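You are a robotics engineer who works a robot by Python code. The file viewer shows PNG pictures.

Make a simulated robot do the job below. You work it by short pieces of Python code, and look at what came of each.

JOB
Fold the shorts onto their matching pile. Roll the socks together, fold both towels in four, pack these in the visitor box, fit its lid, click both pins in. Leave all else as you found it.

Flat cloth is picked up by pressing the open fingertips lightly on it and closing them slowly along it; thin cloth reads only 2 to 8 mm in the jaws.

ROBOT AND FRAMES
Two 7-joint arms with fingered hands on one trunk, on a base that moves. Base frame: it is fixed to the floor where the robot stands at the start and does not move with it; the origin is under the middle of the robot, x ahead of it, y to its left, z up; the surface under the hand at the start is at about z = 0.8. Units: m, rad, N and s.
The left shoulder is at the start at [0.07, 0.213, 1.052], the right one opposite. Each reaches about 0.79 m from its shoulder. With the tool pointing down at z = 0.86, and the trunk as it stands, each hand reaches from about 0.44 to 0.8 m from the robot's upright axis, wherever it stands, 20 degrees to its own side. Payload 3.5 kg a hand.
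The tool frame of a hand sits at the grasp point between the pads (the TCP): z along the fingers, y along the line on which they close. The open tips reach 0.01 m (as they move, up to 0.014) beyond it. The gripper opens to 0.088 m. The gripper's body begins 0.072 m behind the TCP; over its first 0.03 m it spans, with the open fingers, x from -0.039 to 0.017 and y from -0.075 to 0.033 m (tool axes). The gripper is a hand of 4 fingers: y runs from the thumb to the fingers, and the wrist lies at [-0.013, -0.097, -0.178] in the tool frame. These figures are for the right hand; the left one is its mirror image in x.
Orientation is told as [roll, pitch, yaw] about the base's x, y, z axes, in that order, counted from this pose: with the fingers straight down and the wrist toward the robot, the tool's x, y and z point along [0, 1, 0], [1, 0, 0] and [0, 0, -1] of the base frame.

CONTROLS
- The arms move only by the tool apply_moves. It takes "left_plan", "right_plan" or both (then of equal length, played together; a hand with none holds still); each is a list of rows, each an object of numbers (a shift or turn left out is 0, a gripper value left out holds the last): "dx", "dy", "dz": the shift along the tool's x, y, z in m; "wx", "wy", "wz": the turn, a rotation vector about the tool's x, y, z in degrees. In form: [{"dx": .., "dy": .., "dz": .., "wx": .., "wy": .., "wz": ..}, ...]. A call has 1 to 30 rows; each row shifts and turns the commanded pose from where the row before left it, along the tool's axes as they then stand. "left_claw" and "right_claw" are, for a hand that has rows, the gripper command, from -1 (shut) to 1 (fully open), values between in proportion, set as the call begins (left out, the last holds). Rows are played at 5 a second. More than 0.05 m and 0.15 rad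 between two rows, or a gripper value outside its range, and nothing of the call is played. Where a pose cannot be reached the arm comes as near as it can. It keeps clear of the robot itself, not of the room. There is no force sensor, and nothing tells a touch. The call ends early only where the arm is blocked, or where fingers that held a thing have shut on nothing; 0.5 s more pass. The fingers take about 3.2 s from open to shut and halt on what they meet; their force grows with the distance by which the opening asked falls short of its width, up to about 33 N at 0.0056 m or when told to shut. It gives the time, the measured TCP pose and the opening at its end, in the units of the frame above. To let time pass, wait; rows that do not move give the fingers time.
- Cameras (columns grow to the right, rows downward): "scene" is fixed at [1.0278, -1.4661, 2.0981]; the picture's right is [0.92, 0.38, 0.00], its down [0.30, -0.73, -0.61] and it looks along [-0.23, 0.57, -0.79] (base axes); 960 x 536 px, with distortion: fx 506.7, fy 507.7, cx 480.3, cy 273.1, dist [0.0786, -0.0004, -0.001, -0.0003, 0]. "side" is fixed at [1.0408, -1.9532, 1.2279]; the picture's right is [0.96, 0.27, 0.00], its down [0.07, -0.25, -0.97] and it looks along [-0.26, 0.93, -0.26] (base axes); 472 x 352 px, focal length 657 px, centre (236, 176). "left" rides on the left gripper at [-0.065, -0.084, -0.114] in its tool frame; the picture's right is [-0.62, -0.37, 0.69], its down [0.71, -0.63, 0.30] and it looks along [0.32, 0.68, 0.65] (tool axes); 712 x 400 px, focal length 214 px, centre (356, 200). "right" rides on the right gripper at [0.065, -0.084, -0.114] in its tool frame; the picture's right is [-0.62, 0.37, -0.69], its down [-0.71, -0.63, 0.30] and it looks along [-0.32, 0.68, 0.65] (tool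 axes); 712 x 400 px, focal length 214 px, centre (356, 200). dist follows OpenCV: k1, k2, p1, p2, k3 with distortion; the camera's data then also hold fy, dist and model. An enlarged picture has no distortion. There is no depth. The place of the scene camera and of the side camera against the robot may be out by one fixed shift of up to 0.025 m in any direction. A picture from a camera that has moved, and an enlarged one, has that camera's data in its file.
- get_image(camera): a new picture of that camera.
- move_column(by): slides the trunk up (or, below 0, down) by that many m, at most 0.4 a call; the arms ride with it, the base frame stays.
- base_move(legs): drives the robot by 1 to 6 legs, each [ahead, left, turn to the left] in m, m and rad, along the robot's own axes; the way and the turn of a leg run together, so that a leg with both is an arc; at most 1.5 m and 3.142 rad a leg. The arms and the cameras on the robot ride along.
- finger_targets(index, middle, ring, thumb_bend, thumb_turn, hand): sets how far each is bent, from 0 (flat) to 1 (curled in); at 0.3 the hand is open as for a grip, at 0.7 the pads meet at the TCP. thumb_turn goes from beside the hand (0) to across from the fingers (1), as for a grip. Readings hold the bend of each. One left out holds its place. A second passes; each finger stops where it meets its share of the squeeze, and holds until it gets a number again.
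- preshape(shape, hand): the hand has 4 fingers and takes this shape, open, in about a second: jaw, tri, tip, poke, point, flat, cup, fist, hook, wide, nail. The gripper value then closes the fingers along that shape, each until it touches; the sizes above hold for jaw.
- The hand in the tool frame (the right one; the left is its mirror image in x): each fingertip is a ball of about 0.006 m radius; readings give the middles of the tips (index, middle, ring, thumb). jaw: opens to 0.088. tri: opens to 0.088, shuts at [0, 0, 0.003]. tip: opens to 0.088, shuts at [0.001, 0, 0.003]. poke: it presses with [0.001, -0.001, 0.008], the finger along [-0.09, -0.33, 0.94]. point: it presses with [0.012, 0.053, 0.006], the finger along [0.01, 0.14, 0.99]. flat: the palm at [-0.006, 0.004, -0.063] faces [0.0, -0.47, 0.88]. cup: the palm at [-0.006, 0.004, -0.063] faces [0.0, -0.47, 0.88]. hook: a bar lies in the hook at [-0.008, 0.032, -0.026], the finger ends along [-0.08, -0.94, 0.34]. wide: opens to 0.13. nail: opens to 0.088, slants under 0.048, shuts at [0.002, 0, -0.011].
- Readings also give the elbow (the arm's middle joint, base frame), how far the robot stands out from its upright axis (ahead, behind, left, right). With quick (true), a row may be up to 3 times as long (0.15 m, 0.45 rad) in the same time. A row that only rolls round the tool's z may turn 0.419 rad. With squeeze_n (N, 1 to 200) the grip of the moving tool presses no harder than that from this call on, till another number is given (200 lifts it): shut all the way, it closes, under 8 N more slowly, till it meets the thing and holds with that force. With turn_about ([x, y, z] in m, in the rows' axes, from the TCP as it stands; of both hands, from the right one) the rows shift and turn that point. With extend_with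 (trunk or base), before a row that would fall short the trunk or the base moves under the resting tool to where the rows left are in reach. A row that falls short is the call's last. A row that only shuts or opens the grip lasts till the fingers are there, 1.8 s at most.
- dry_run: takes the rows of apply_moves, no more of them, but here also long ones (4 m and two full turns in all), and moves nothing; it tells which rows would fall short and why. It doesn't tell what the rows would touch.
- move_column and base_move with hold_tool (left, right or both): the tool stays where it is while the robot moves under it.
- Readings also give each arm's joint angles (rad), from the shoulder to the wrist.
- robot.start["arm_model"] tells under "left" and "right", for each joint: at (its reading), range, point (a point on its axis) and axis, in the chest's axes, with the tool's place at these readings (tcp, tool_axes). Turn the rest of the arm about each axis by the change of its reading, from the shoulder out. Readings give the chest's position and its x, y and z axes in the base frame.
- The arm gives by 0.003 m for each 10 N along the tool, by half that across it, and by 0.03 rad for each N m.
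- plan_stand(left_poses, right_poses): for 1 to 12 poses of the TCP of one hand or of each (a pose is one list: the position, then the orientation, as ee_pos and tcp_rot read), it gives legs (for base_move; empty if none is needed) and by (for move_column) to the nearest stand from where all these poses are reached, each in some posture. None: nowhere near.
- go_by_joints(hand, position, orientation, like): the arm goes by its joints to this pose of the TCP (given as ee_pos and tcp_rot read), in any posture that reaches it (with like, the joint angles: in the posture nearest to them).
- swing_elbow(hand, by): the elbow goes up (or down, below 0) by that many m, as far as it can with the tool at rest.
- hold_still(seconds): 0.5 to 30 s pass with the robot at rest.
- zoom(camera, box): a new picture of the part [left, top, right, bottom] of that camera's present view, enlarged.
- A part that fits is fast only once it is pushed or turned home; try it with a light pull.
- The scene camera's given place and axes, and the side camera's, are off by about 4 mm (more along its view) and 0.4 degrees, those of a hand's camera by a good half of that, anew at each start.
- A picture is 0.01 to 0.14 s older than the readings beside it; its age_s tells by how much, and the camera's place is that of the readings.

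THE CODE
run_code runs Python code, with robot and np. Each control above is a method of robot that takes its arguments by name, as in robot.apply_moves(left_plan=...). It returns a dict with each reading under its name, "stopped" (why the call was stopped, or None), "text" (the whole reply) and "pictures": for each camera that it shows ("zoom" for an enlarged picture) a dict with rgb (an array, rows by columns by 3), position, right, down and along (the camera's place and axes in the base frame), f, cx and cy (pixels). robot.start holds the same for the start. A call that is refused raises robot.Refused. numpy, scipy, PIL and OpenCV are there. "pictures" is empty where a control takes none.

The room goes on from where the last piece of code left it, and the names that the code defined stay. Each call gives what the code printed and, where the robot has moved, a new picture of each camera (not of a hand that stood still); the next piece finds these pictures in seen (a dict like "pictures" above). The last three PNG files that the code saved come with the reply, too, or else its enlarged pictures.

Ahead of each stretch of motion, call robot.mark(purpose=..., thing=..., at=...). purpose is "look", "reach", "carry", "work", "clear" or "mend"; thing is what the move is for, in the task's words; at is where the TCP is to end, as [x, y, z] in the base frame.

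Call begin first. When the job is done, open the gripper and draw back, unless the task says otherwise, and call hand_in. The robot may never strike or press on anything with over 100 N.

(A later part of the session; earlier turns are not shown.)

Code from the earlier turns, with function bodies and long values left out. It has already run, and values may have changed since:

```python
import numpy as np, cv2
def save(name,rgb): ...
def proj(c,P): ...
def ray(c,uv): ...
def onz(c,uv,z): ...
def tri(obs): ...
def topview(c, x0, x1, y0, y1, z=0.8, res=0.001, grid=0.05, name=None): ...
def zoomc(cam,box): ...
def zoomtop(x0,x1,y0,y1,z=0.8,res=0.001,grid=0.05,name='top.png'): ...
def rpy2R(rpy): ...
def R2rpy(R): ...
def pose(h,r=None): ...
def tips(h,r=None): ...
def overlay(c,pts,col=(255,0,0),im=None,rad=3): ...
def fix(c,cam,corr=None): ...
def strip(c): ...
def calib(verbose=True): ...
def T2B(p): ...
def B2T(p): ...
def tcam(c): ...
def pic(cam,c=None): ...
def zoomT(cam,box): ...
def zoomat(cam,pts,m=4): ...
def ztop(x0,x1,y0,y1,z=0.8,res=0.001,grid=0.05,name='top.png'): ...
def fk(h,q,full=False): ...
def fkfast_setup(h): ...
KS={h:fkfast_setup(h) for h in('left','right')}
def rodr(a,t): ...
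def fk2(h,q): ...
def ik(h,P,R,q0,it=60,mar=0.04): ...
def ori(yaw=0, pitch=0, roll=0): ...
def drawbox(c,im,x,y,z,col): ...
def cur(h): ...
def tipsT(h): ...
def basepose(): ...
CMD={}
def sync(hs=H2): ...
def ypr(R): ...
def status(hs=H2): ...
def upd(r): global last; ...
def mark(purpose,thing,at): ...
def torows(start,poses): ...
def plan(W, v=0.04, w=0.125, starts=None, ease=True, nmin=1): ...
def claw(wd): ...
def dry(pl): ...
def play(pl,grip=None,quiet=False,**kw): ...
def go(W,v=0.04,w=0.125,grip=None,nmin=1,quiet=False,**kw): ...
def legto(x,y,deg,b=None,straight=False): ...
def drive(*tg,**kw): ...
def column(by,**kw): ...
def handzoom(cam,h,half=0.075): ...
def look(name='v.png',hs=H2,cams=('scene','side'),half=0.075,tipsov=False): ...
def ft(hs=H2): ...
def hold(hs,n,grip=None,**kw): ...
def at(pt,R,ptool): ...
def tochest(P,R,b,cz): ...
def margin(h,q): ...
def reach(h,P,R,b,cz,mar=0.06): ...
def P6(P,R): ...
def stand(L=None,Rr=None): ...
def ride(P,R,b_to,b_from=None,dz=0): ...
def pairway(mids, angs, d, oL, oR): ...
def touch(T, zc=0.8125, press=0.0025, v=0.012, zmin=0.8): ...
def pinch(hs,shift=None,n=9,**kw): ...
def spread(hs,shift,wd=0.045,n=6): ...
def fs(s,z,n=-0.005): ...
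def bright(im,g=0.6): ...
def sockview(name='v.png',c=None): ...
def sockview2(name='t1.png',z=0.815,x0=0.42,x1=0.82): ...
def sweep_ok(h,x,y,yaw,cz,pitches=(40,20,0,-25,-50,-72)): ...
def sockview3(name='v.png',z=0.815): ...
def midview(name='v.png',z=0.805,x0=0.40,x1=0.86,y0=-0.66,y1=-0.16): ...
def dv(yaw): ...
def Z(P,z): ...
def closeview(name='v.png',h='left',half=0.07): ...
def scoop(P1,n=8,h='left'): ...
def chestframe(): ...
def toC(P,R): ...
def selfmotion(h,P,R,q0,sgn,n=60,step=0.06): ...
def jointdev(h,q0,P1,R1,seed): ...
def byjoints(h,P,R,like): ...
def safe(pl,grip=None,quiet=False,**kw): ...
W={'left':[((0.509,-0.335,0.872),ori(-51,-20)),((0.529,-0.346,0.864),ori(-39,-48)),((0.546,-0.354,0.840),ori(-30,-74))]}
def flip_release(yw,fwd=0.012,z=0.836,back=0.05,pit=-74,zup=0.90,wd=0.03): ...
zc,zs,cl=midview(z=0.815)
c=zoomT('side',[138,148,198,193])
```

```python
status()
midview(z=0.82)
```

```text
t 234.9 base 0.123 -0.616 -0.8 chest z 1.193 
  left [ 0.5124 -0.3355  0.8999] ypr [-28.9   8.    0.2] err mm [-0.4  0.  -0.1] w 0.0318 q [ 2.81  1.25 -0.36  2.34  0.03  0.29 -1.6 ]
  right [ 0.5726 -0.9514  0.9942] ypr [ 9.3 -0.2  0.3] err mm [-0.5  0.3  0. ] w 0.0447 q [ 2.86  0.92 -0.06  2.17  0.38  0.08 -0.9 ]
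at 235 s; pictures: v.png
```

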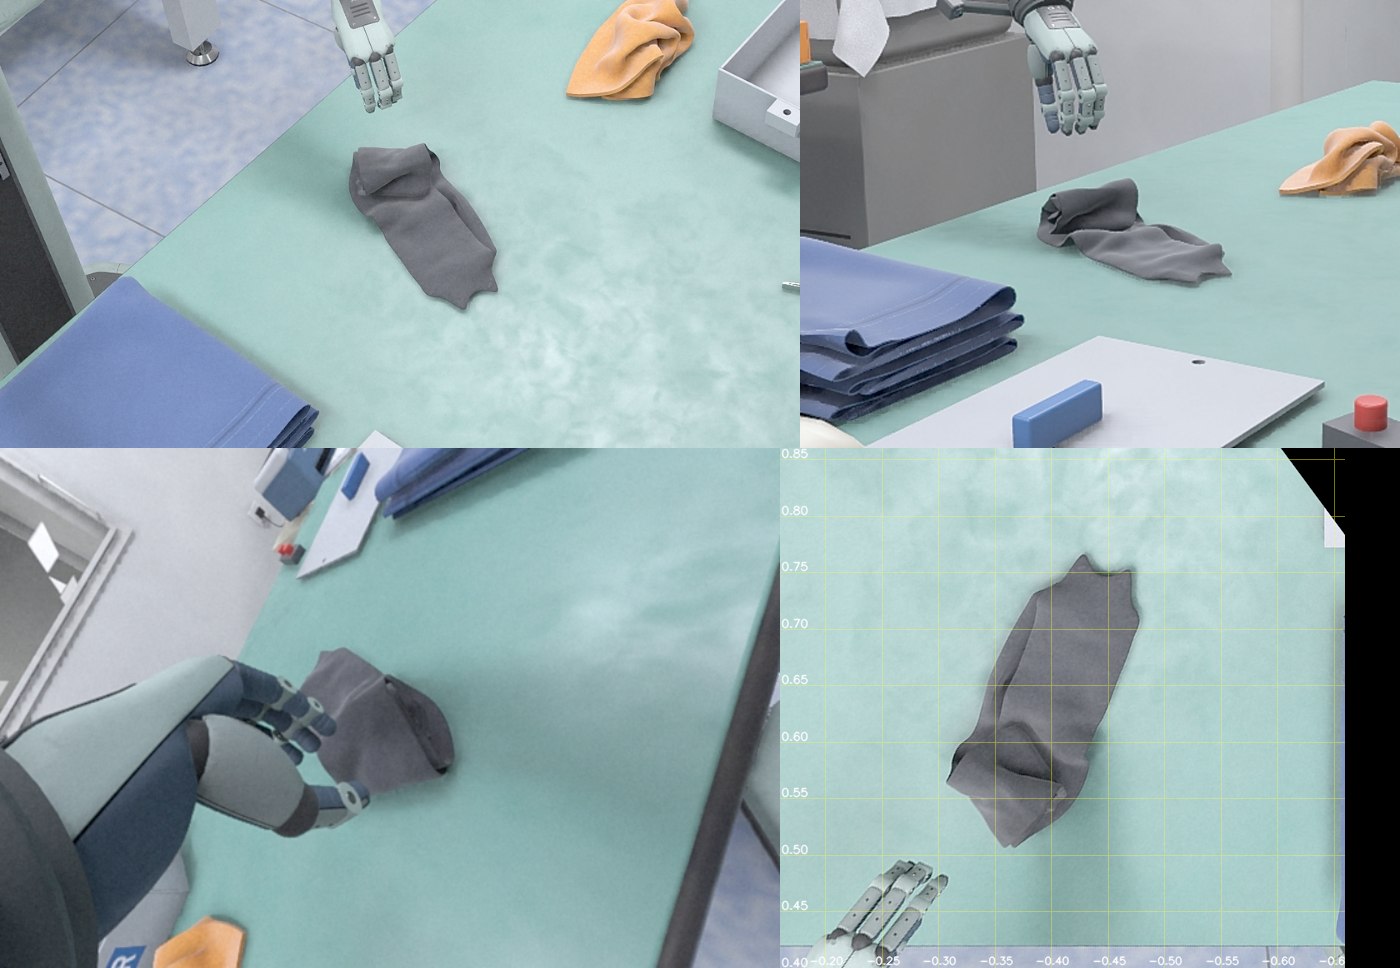

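```python
pts=[[x,y,z] for x in(0.50,0.63) for y in(-0.43,-0.30) for z in(0.8,0.86)]
zc=zoomat('scene',pts,m=0); zs=zoomat('side',pts,m=0); cl=pic('left'); zl=zoomc('left',[360,140,560,330])
a=cv2.resize(bright(zc['rgb'],0.6),(900,503),interpolation=cv2.INTER_CUBIC); b=cv2.resize(bright(zs['rgb'],0.6),(675,503),interpolation=cv2.INTER_CUBIC)
c=cv2.resize(bright(zl['rgb'],0.6),(900,505),interpolation=cv2.INTER_CUBIC)
t=bright(topview(cl,0.46,0.66,-0.48,-0.26,z=0.83,res=0.0004,grid=0.02),0.6)
d=np.zeros((505,1575,3),np.uint8); d[:,:900]=c; d[:t.shape[0],900:900+t.shape[1]]=t[:505]
save('v.png',np.vstack([np.hstack([a,b]),d]))
print(zc['rgb'].shape,zs['rgb'].shape,zl['rgb'].shape)
```

```text
(538, 960, 3) (352, 472, 3) (400, 712, 3)
at 235 s; pictures: v.png
```

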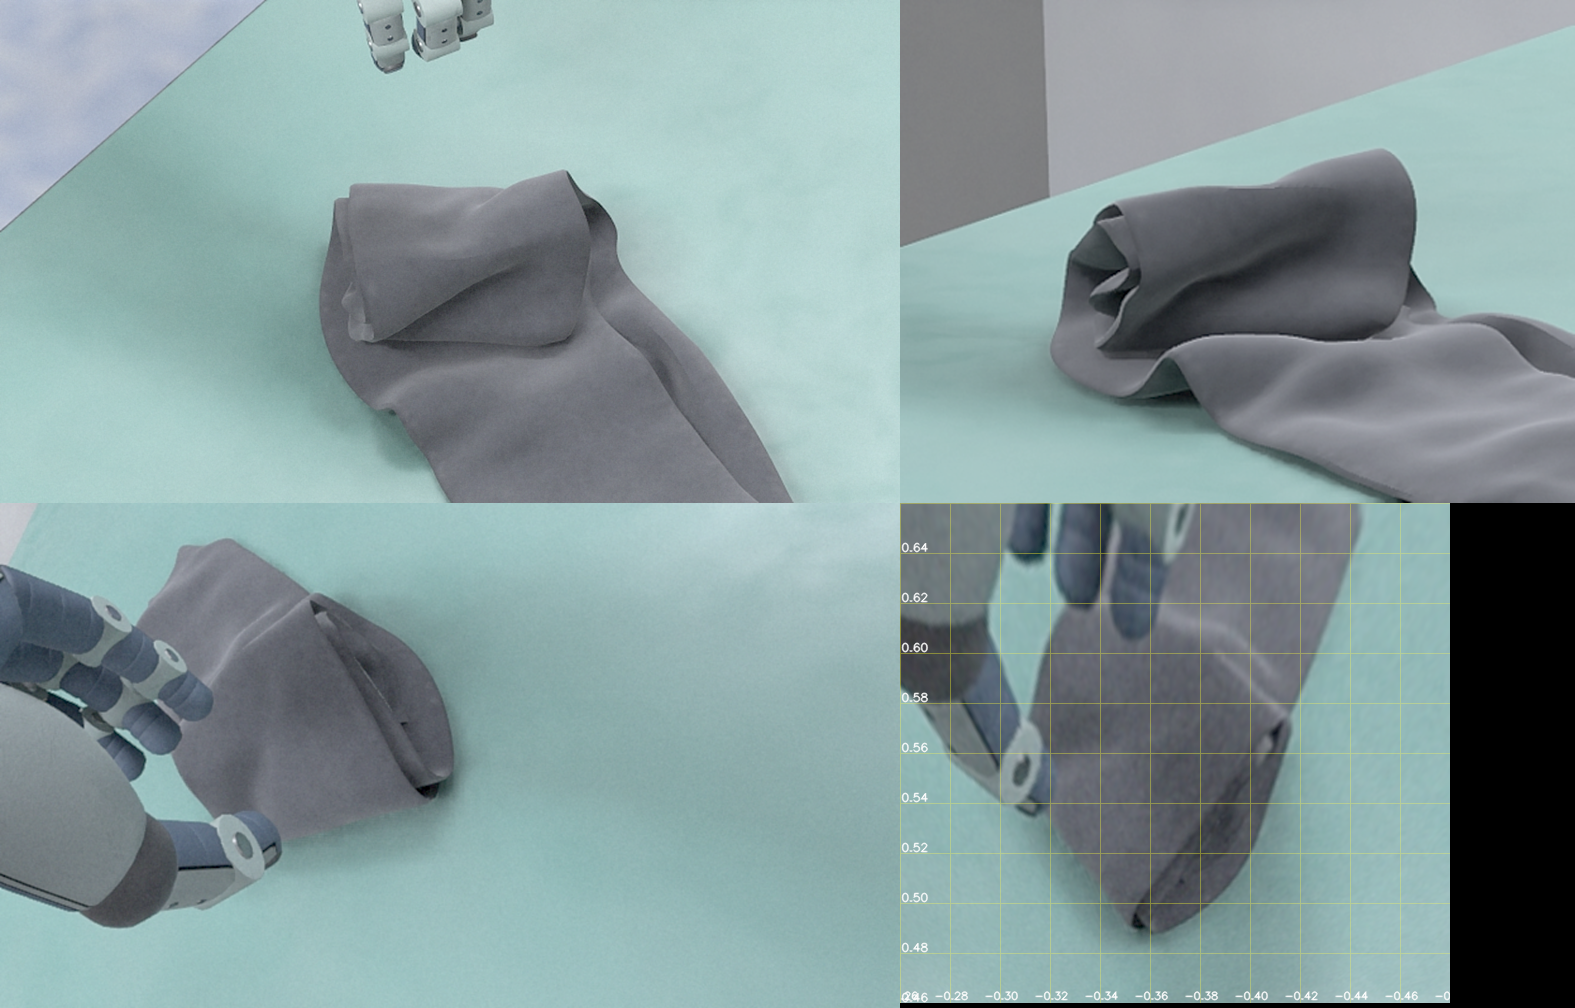

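```python
sc=lambda u,v:(zc,(u*960/900,v*538/503)); sd=lambda u,v:(zs,((u-900)*472/675,v*352/503)); lf=lambda u,v:(zl,(u*712/900,(v-503)*400/505))
for n,L in dict(A=[sc(350,186),sd(1112,204),lf(436,790)],A2=[sc(350,186),lf(436,790)],A3=[sc(335,200),sd(1070,252)],B=[sc(375,338),lf(315,597)],B2=[sc(375,338),sd(1141,268)],B3=[sc(375,338),sd(1100,348)],C=[sc(567,172),sd(1385,150)],D=[sc(572,340),sd(1398,328)],E=[sc(388,408),sd(1170,355)],F=[sc(322,300),sd(1052,355)],toeL=[]).items():
    if L: print(n,tri(L))
```

```text
A (array([ 0.47587978, -0.39883388,  0.81783207]), [np.float64(0.04984414332263938), np.float64(0.05837561661387059), np.float64(0.10708161082333022)])
A2 (array([ 0.45273104, -0.41369689,  0.79671985]), [np.float64(0.07765562350035579), np.float64(0.07765562350035567)])
A3 (array([ 0.50770974, -0.36903622,  0.82267079]), [np.float64(6.439341283558714e-06), np.float64(6.4393412837705716e-06)])
B (array([ 0.51242212, -0.4833373 ,  0.827519  ]), [np.float64(0.08749261286103498), np.float64(0.08749261286103505)])
B2 (array([ 0.57046194, -0.4190188 ,  0.83742409]), [np.float64(0.0005579152257450912), np.float64(0.0005579152257450506)])
B3 (array([ 0.54896755, -0.40365294,  0.80833363]), [np.float64(0.00426367158910985), np.float64(0.004263671589109897)])
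C (array([ 0.585677  , -0.32897159,  0.85323668]), [np.float64(0.00041322078226855555), np.float64(0.0004132207822683799)])
D (array([ 0.61373777, -0.36453446,  0.81461402]), [np.float64(0.0002553644677467239), np.float64(0.00025536446774688935)])
E (array([ 0.58443498, -0.42863623,  0.81809425]), [np.float64(0.0010438107322984032), np.float64(0.0010438107322986257)])
F (array([ 0.52108976, -0.39523758,  0.80108869]), [np.float64(0.00024480896403188655), np.float64(0.00024480896403208604)])
at 235 s; pictures: none, as the robot has not moved
```

```python
zl=zoomT('left',[360,140,560,330])
for n,L in dict(A=[sc(350,186),sd(1112,204),lf(436,790)],A2=[sc(350,186),lf(436,790)],A3=[sc(335,200),sd(1070,252),lf(440,780)],B=[sc(375,338),lf(315,597)],B2=[sc(375,338),sd(1141,268),lf(315,597)],B4=[sc(375,338),sd(1122,205)],B5=[sd(1122,205),lf(315,597)],B6=[sd(1122,205),lf(436,790)]).items():
    P,r=tri(L); print(n,P.round(4),np.round(r,4))
```

```text
A [ 0.5029 -0.3547  0.8239] [0.0065 0.011  0.0083]
A2 [ 0.5006 -0.3559  0.8129] [0.0014 0.0014]
A3 [ 0.5004 -0.3614  0.8163] [0.0036 0.0038 0.0023]
B [ 0.5683 -0.4148  0.8324] [0.001 0.001]
B2 [ 0.5675 -0.4149  0.8343] [0.002  0.002  0.0015]
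B4 [ 0.5799 -0.4329  0.8581] [0.0043 0.0043]
B5 [ 0.5531 -0.4064  0.8492] [0.0013 0.0013]
B6 [ 0.5003 -0.3502  0.8274] [0.0097 0.0097]
at 235 s; pictures: 393_zoom.png
```

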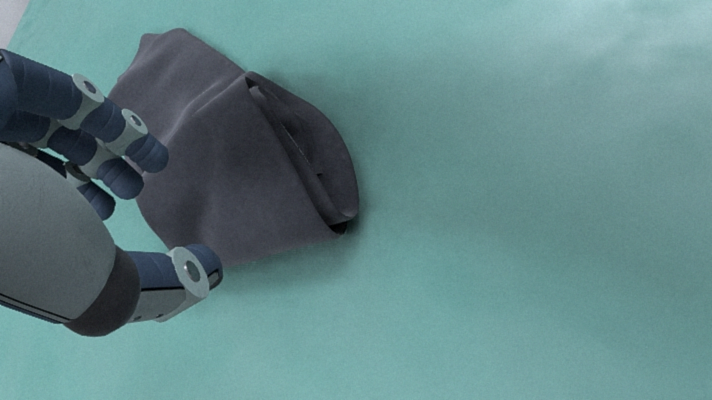

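```python
uv=lambda u,v,z,yw=-45: Z(dv(yw)*u+dv(yw+90)*v,z)
def chain(h,poses,q0=None,b=None,cz=None,mar=0.05):
    bb=basepose(); b=b or (bb[0],bb[1],np.degrees(bb[2])); cz=cz or chestframe()[0][2]
    q=np.array(q0); out=[]
    for P,R in poses:
        p,r=tochest(P,R,b,cz); q,e=ik(h,p,r,q,60,mar); out.append((q.copy(),e))
    return out
def dr(h,W,v=0.04):
    pl=plan({h:W},v=v)[h]; 
    r=robot.dry_run(**{h+'_plan':torows(CMD[h],pl[:30])}); print(len(pl),r['text'][:500])
G=uv(0.6645,0.136,0.830); print(G)
dr('left',[(Z(G,0.875),ori(-45,-8)),(G,ori(-45,-8)),(uv(0.676,0.136,0.828),ori(-45,-8)),(uv(0.665,0.136,0.845),ori(-40,-35)),(uv(0.65,0.136,0.824),ori(-35,-56)),(uv(0.65,0.136,0.84)+dv(-35)*0.055,ori(-35,-56))])
print(KS['left'][5])
```

```text
[ 0.56603898 -0.37370593  0.83      ]
14 every row is in reach
left fingertips at the last pose, as now bent (base frame): [[0.486, -0.542, 0.821], [0.498, -0.532, 0.821], [0.509, -0.525, 0.823], [0.475, -0.521, 0.857]]
[[-1.15192  2.96706]
 [-0.40143  2.56563]
 [-2.56563  2.56563]
 [ 0.03491  2.51327]
 [-1.46608  1.46608]
 [-2.00713  2.00713]
 [-3.00197  3.00197]]
at 235 s; pictures: scene, side
```

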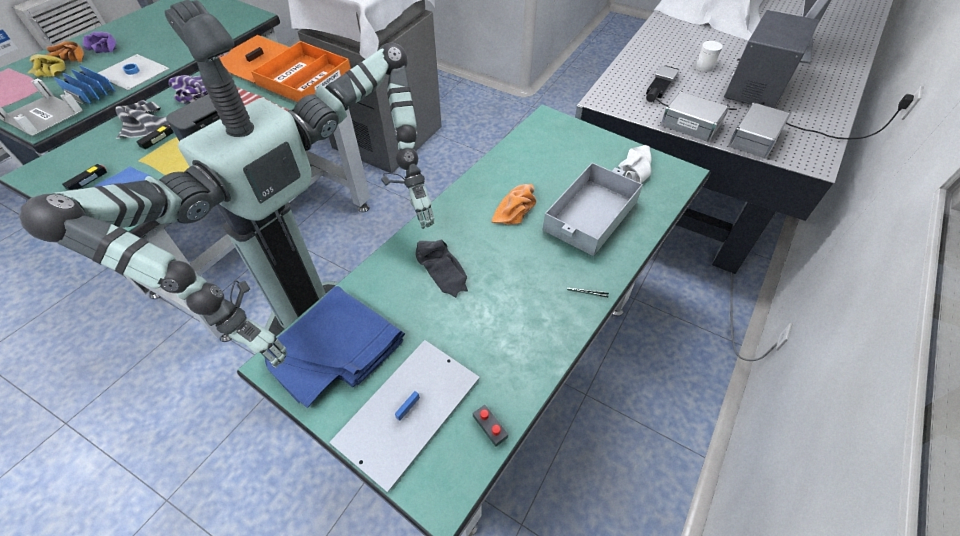

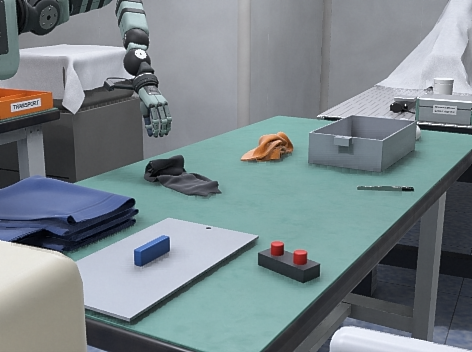

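```python
mark('reach','socks',G)
safe(plan({'left':[(Z(G+dv(-45)*-0.003,0.878),ori(-45,-7)),(G,ori(-45,-8))]},v=[0.014,0.012]),grip={'left':0.078}); ft(['left'])
closeview()
```

```text
t 237.2 base 0.123 -0.616 -0.8 chest z 1.194 
  left [ 0.5655 -0.3737  0.8301] ypr [-44.8  -7.9   0.3] err mm [-0.5  0.   0.1] w 0.0777 q [ 2.04  0.77  0.29  1.96  0.09  0.09 -1.4 ]
  tips left [[-4.2, 44.6, 3.6], [10.1, 45.3, 3.0], [23.3, 45.0, 0.5], [0.4, -46.0, 2.4]] z [0.8204 0.8209 0.8235 0.8341]
at 237 s; pictures: scene, left, side, v.png
```

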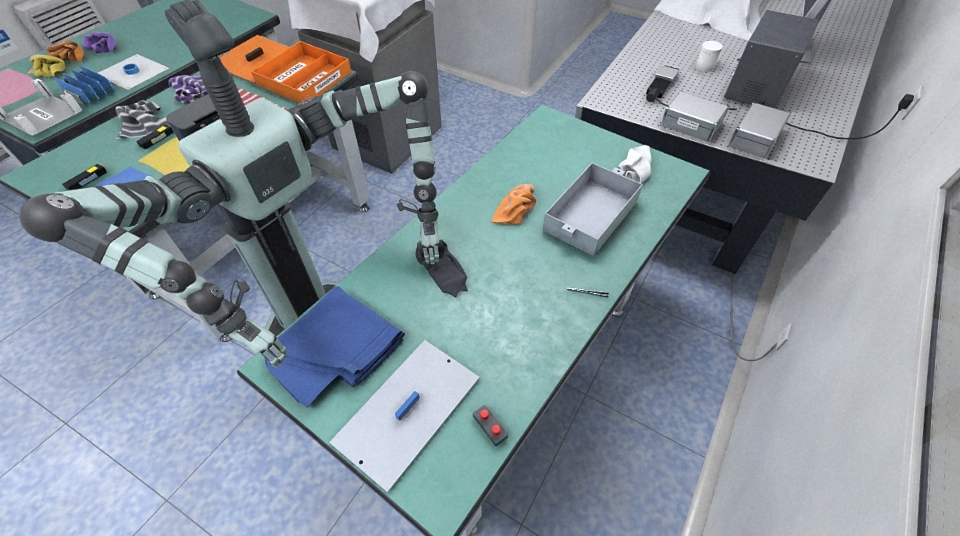

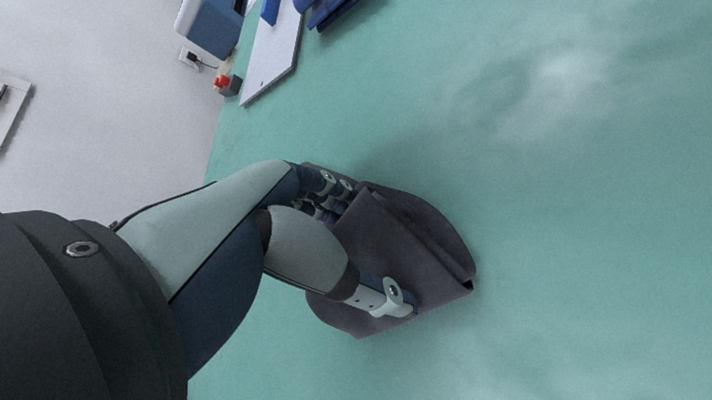

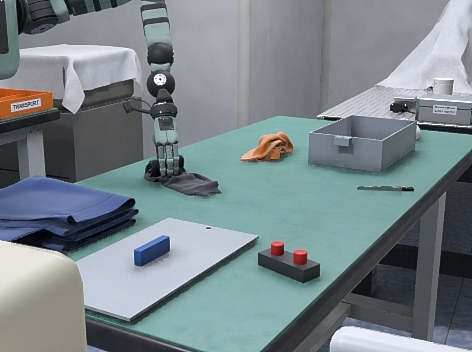

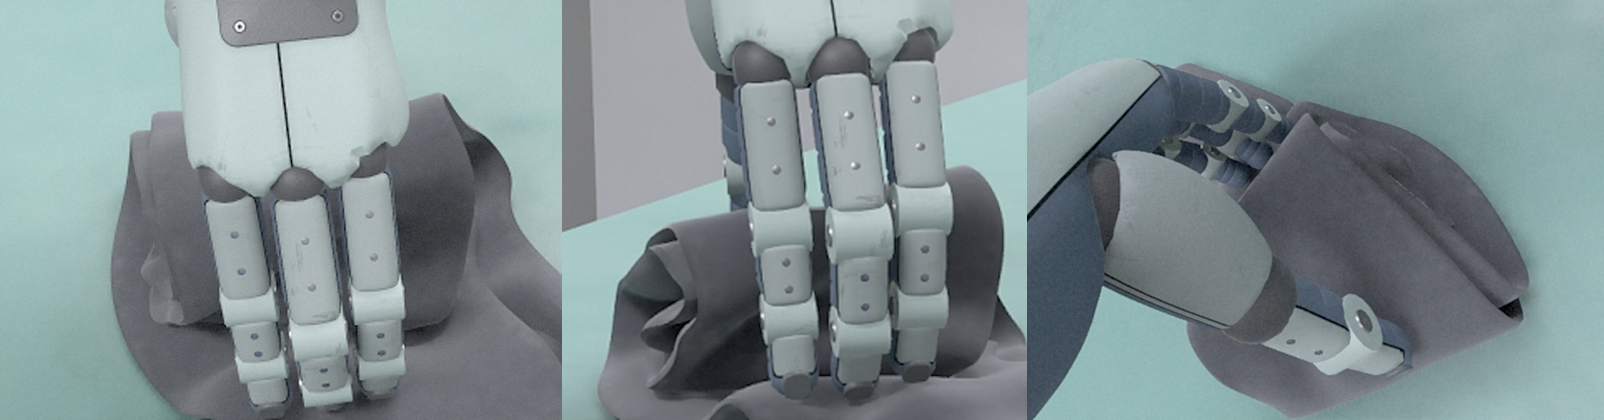

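```python
mark('work','socks',uv(0.65,0.136,0.824))
pinch(['left'],{'left':dv(-45)*0.010+[0,0,-0.002]},n=12)
closeview()
```

```text
t 243.0 base 0.123 -0.616 -0.8 chest z 1.194 
  left [ 0.5727 -0.3804  0.829 ] ypr [-44.8  -7.9   0.3] err mm [-0.4  0.4  1. ] w 0.0000 q [ 2.02  0.74  0.31  1.93  0.09  0.08 -1.37]
  tips left [[-5.5, 3.1, 4.0], [8.9, 2.4, 3.5], [22.7, -0.3, 0.5], [0.1, -12.1, 3.6]] z [0.8246 0.8252 0.8287 0.8271]
at 243 s; pictures: scene, left, side, v.png
```

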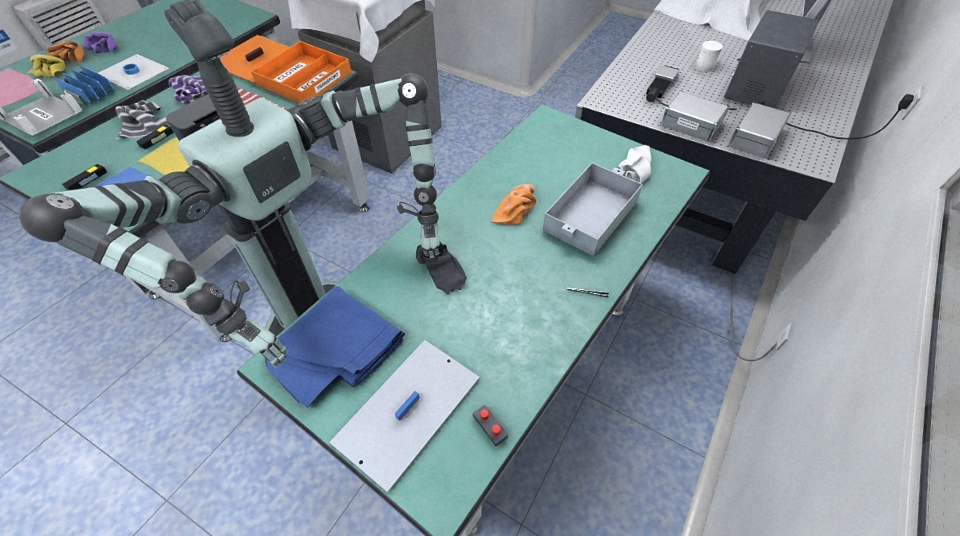

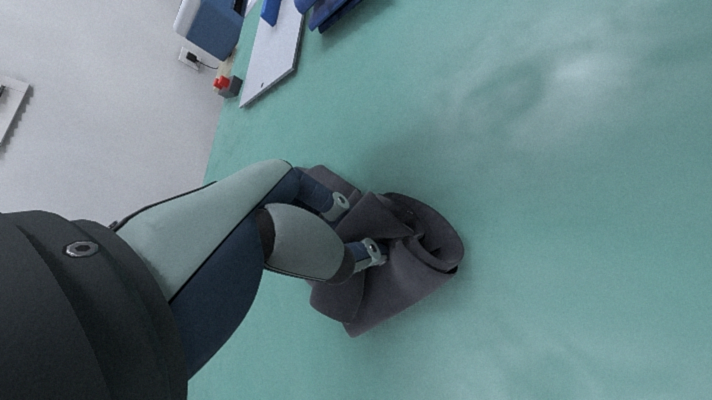

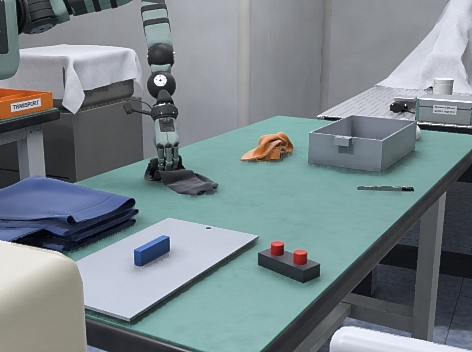

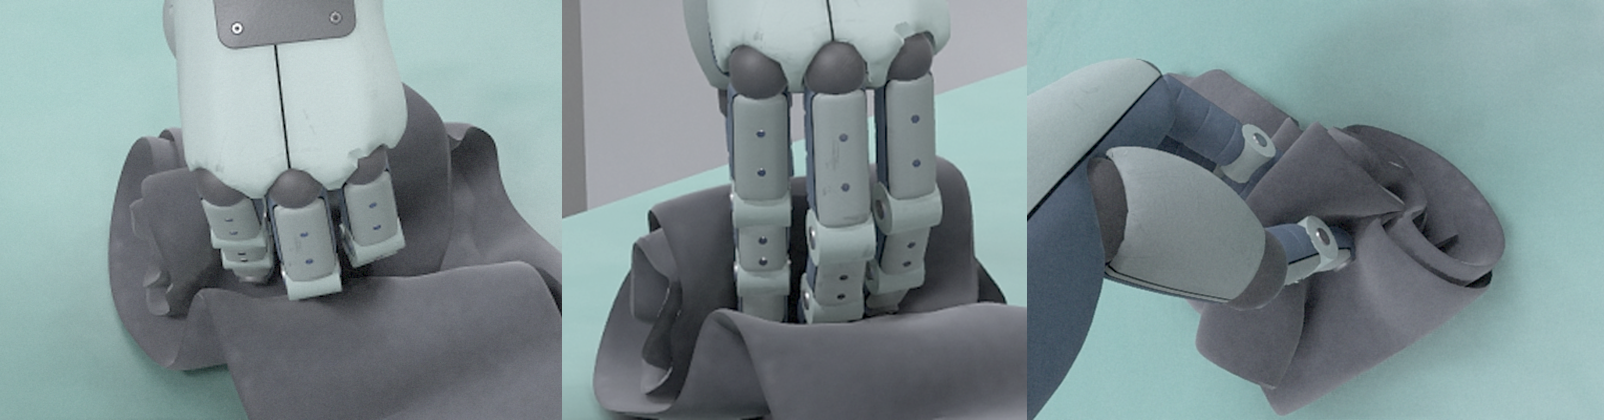

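```python
safe(plan({'left':[(uv(0.672,0.136,0.843),ori(-44,-12)),(uv(0.664,0.136,0.856),ori(-40,-35))]},v=0.008)); 
zc,zs,cl=midview(z=0.81)
```

```text
t 244.9 base 0.123 -0.616 -0.8 chest z 1.194 
  left [ 0.5656 -0.3734  0.8569] ypr [-39.3 -34.9   0.8] err mm [-0.1 -0.1  0.9] w 0.0000 q [ 2.07  0.4   0.38  1.77  0.52 -0.26 -1.  ]
at 245 s; pictures: scene, left, side, v.png
```

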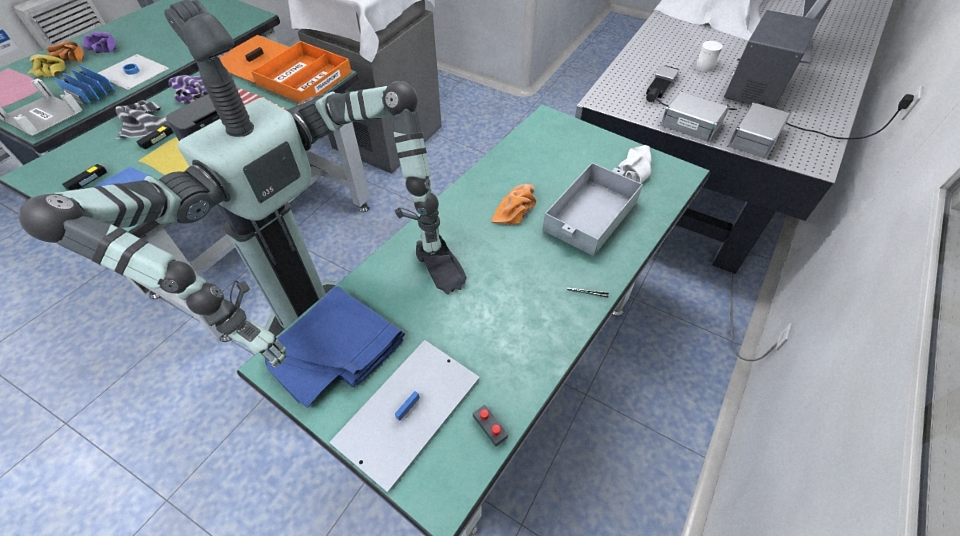

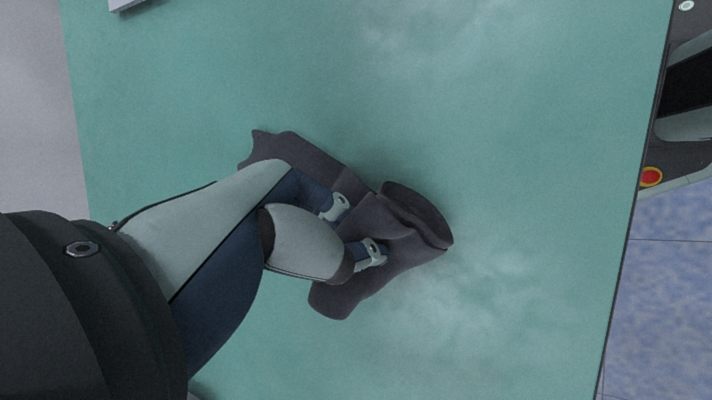

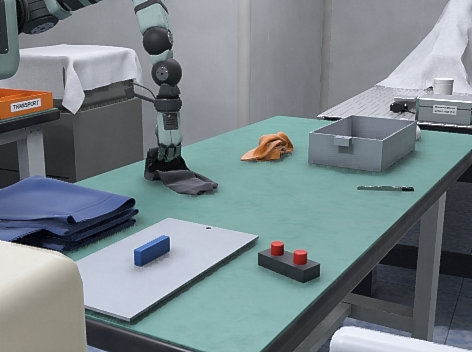

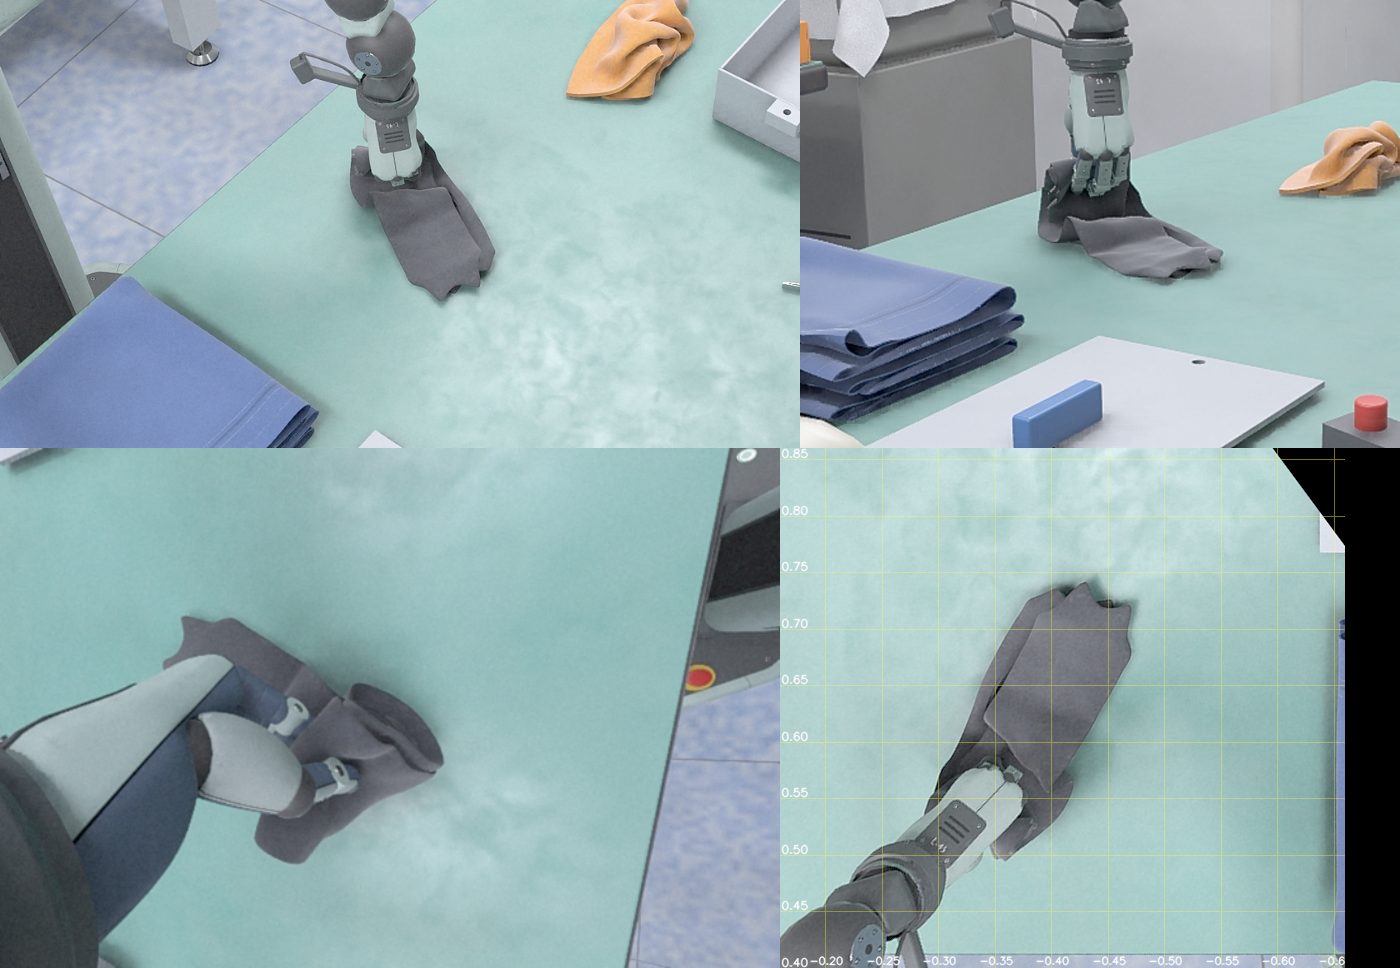

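```python
def rollview(cx=None,cy=None,name='v.png',hw=0.075):
    P=cur('left')[0]; cx=cx or P[0]; cy=cy or P[1]
    pts=[[x,y,z] for x in(cx-hw,cx+hw) for y in(cy-hw*0.9,cy+hw*0.9) for z in(0.8,0.87)]
    global zc,zs,zl,cl
    zc=zoomat('scene',pts,m=0); zs=zoomat('side',pts,m=0); cl=pic('left')
    u=proj(cl,np.array([[cx,cy,0.825]]))[0]; u=np.clip(u,[130,75],[712-130,400-75])
    zl=zoomT('left',[u[0]-130,u[1]-73,u[0]+130,u[1]+73])
    a=cv2.resize(bright(zc['rgb'],0.6),(900,503),interpolation=cv2.INTER_CUBIC); b=cv2.resize(bright(zs['rgb'],0.6),(675,503),interpolation=cv2.INTER_CUBIC)
    c=cv2.resize(bright(zl['rgb'],0.6),(900,505),interpolation=cv2.INTER_CUBIC)
    t=bright(topview(cl,cx-0.1,cx+0.15,cy-0.16,cy+0.16,z=0.82,res=0.0005,grid=0.02),0.6)
    d=np.zeros((505,1575,3),np.uint8); d[:,:900]=c; t=t[:505,:675]; d[:t.shape[0],900:900+t.shape[1]]=t
    save(name,np.vstack([np.hstack([a,b]),d]))
rollview()
```

```text
Traceback (most recent call last):
  File "code79", line 13, in <module>
    rollview()
    ~~~~~~~~^^
  File "code79", line 7, in rollview
    zl=zoomT('left',[u[0]-130,u[1]-73,u[0]+130,u[1]+73])
                              ~^^^
IndexError: index 1 is out of bounds for axis 0 with size 1
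at 248 s; pictures: 413_zoom.png, 414_zoom.png
```

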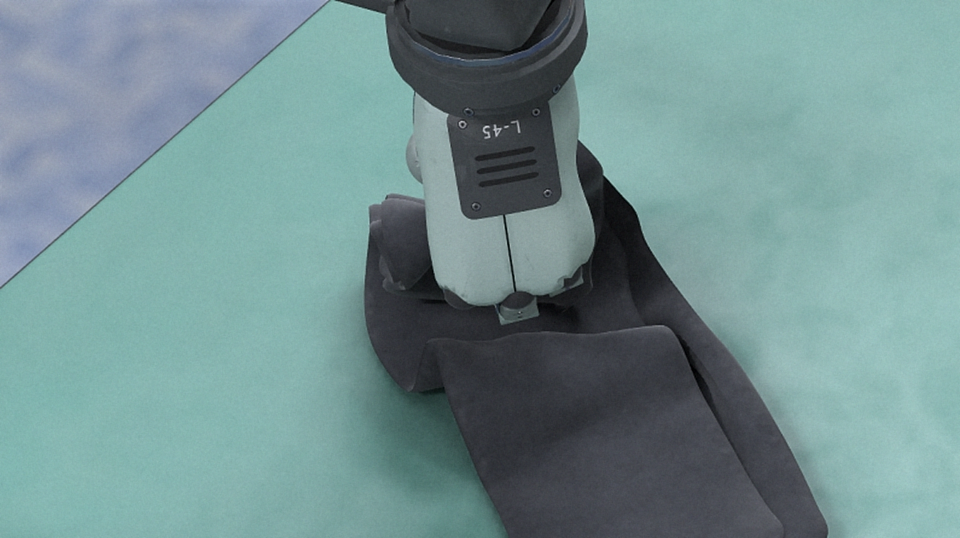

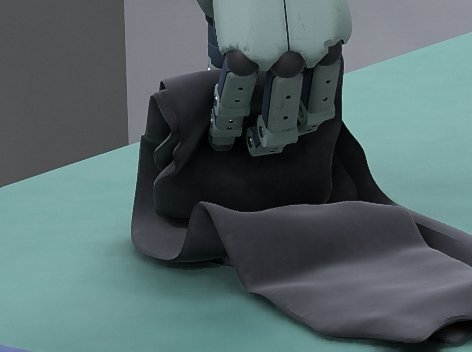

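```python
def rollview(cx=None,cy=None,name='v.png',hw=0.06):
    P=cur('left')[0]; cx=cx or P[0]; cy=cy or P[1]
    pts=[[x,y,z] for x in(cx-hw,cx+hw) for y in(cy-hw*0.9,cy+hw*0.9) for z in(0.8,0.86)]
    global zc,zs,zl,cl
    zc=zoomat('scene',pts,m=0); zs=zoomat('side',pts,m=0); cl=pic('left')
    u=np.array(proj(cl,np.array([[cx,cy,0.825]]))[0]).ravel()[:2]; u=np.clip(u,[130,75],[712-130,400-75])
    zl=zoomT('left',[u[0]-130,u[1]-73,u[0]+130,u[1]+73])
    a=cv2.resize(bright(zc['rgb'],0.55),(900,503),interpolation=cv2.INTER_CUBIC); b=cv2.resize(bright(zs['rgb'],0.5),(675,503),interpolation=cv2.INTER_CUBIC)
    c=cv2.resize(bright(zl['rgb'],0.55),(900,505),interpolation=cv2.INTER_CUBIC)
    t=bright(topview(cl,cx-0.1,cx+0.15,cy-0.16,cy+0.16,z=0.82,res=0.0005,grid=0.02),0.6)
    d=np.zeros((505,1575,3),np.uint8); d[:,:900]=c; t=t[:505,:675]; d[:t.shape[0],900:900+t.shape[1]]=t
    save(name,np.vstack([np.hstack([a,b]),d]))
rollview(0.55,-0.38)
```

```text
at 250 s; pictures: v.png
```

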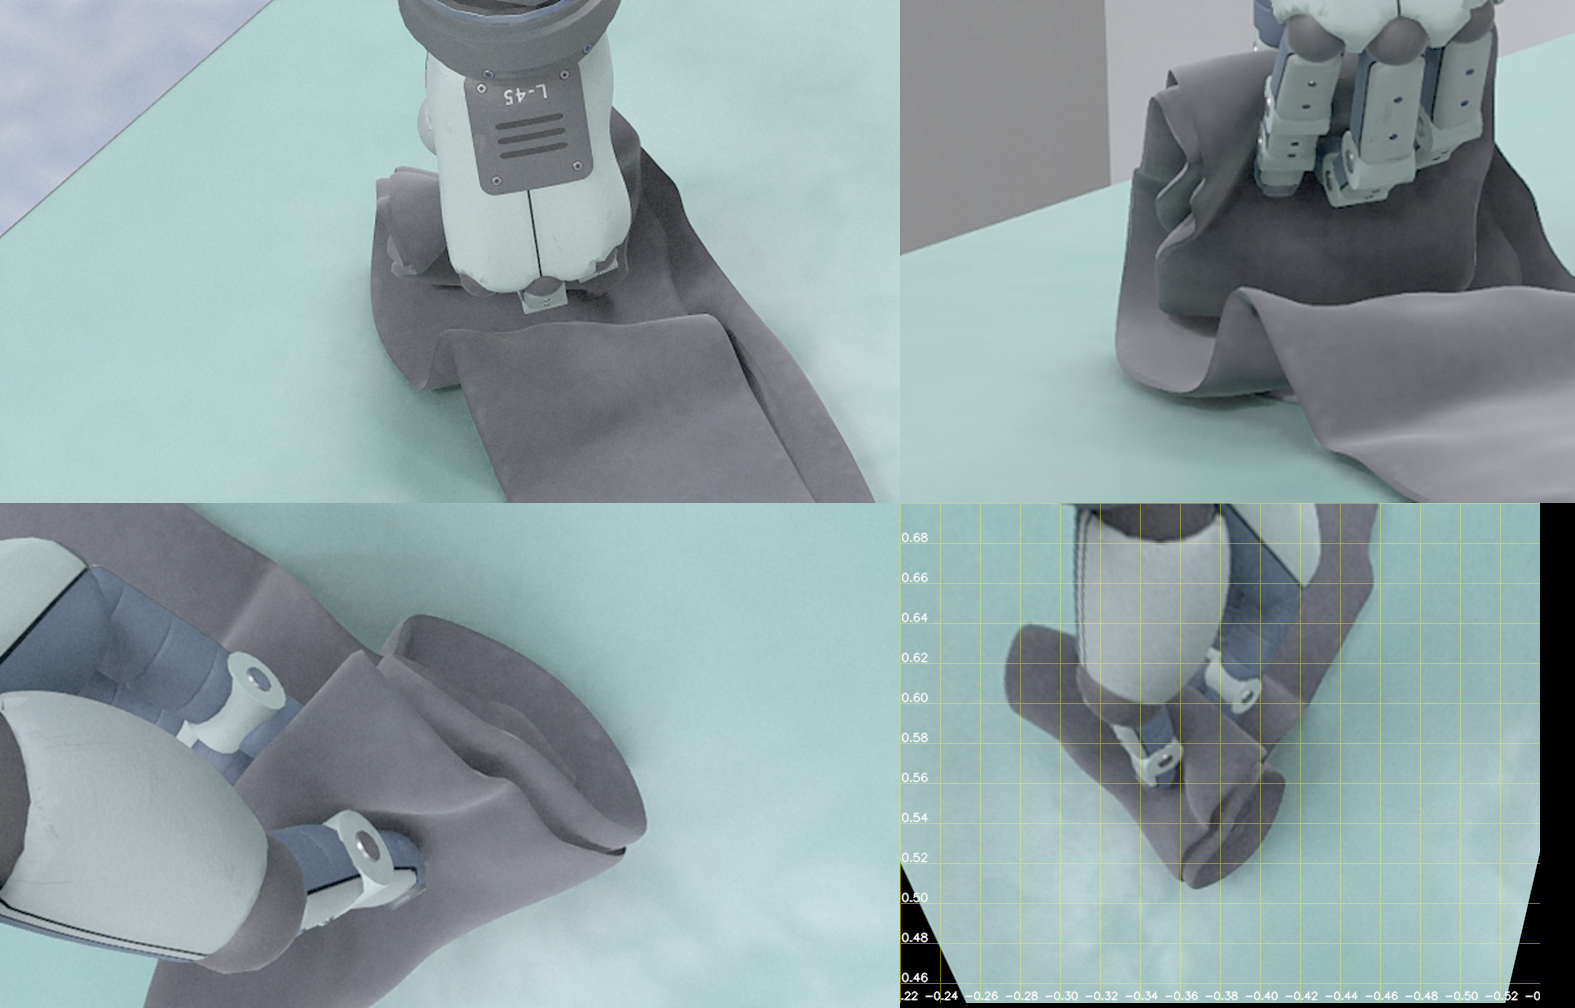

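```python
mark('work','socks',[0.587,-0.381,0.831])
safe(plan({'left':[((0.565,-0.373,0.846),ori(-36,-42)),((0.575,-0.377,0.837),ori(-33,-50)),((0.587,-0.381,0.831),ori(-30,-58))]},v=0.006)); 
rollview(0.57,-0.38)
```

```text
t 252.5 base 0.123 -0.616 -0.8 chest z 1.194 
  left [ 0.5872 -0.381   0.8318] ypr [-29.3 -57.9   1. ] err mm [ 0.2 -0.   0.8] w 0.0000 q [ 1.76  0.04  0.3   1.15  0.72 -0.83 -0.94]
at 253 s; pictures: scene, left, side, v.png
```

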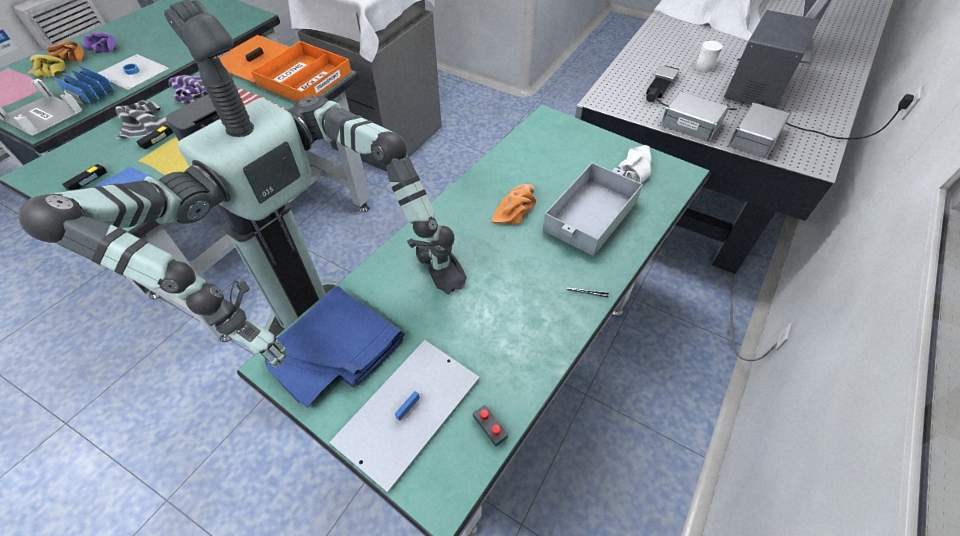

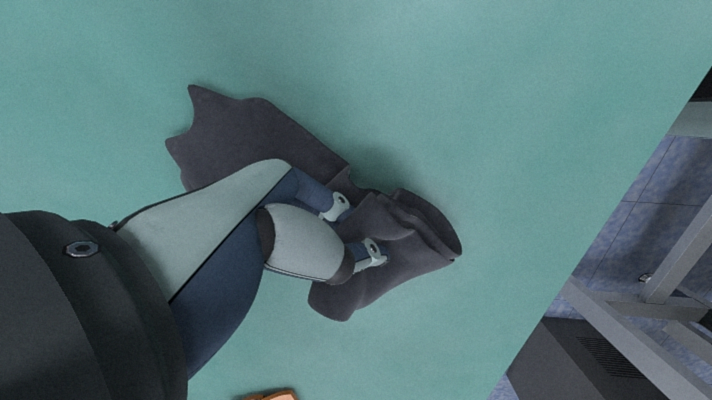

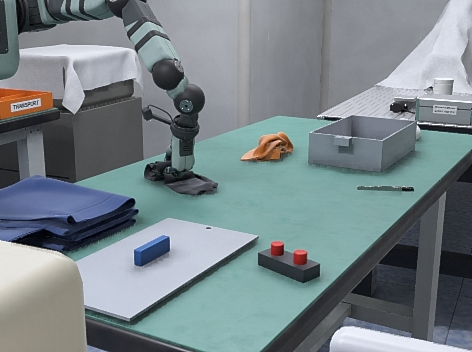

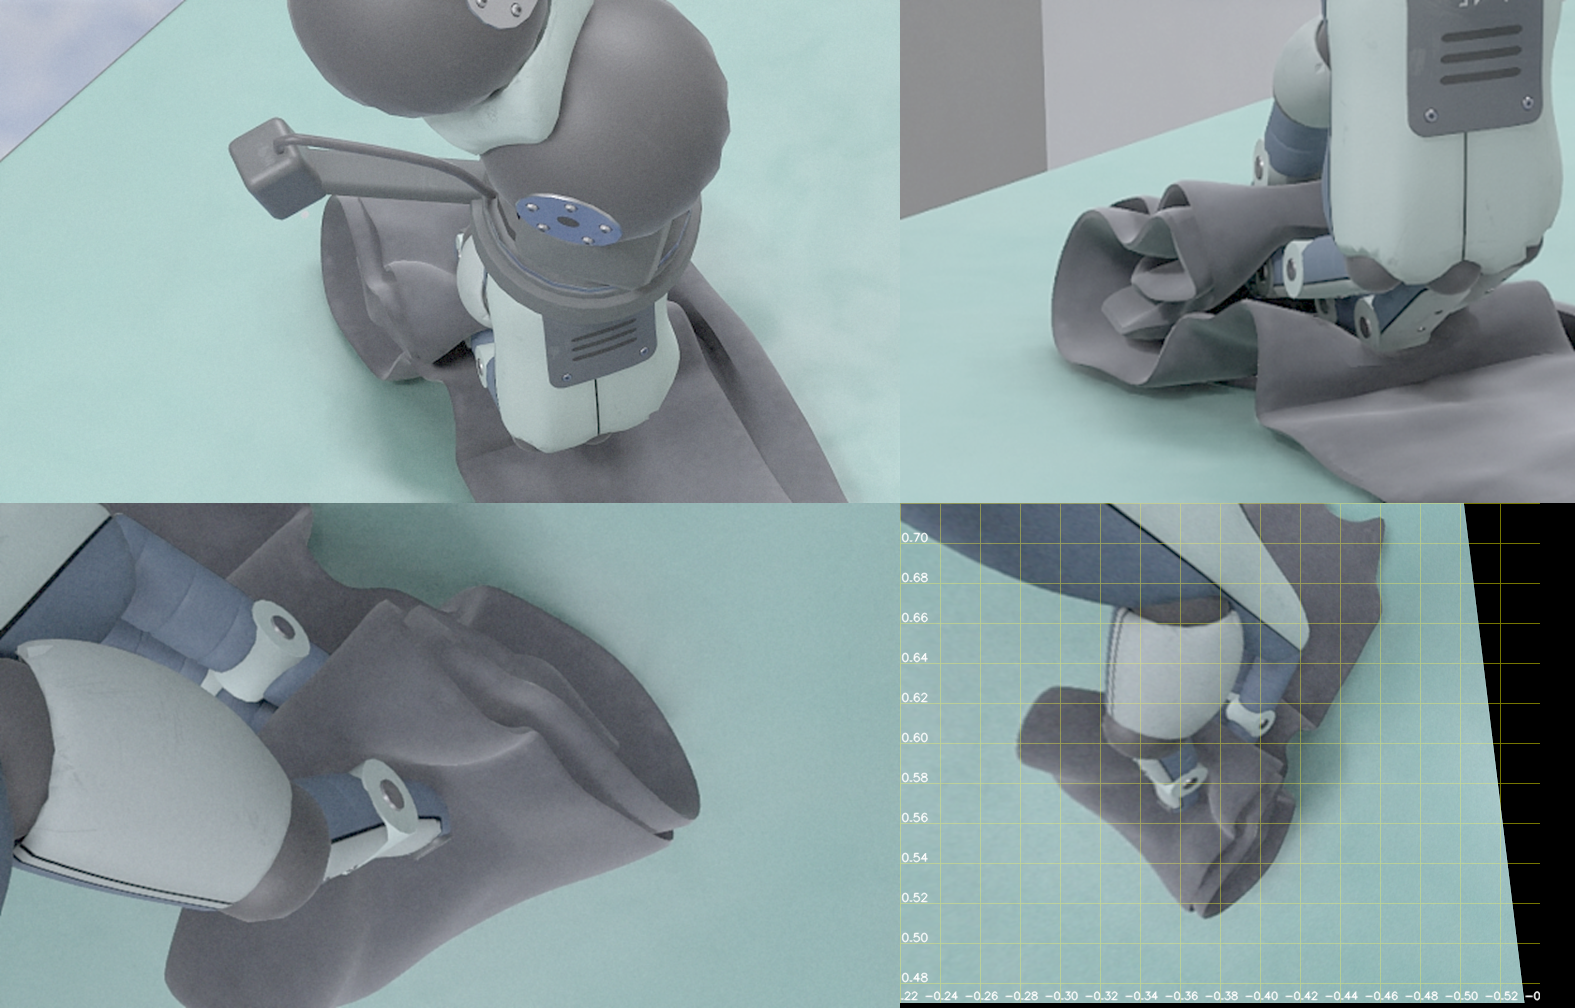

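```python
P=CMD['left'][0].copy(); yw=-30; f=dv(yw)
W={'left':[(Z(P+f*0.001,0.838),ori(yw,-57)),(Z(P+f*0.02,0.842),ori(yw,-54)),(Z(P+f*0.048,0.847),ori(yw,-48)),(Z(P+f*0.055,0.885),ori(yw-3,-32)),(Z(P-f*0.035,0.905),ori(-40,12))]}
pl=plan(W,v=[0.0018,0.007,0.011,0.02,0.035])
mark('clear','socks',W['left'][-1][0])
print(len(pl['left'])); safe(pl,grip={'left':0.028})
rollview(0.57,-0.38)
```

```text
19
t 256.8 base 0.123 -0.616 -0.8 chest z 1.193 
  left [ 0.5557 -0.3629  0.9051] ypr [-39.9  12.2   0.3] err mm [-0.9  0.6  0.1] w 0.0294 q [ 2.41  1.27  0.13  2.18  0.05  0.11 -1.68]
at 257 s; pictures: scene, left, side, v.png
```

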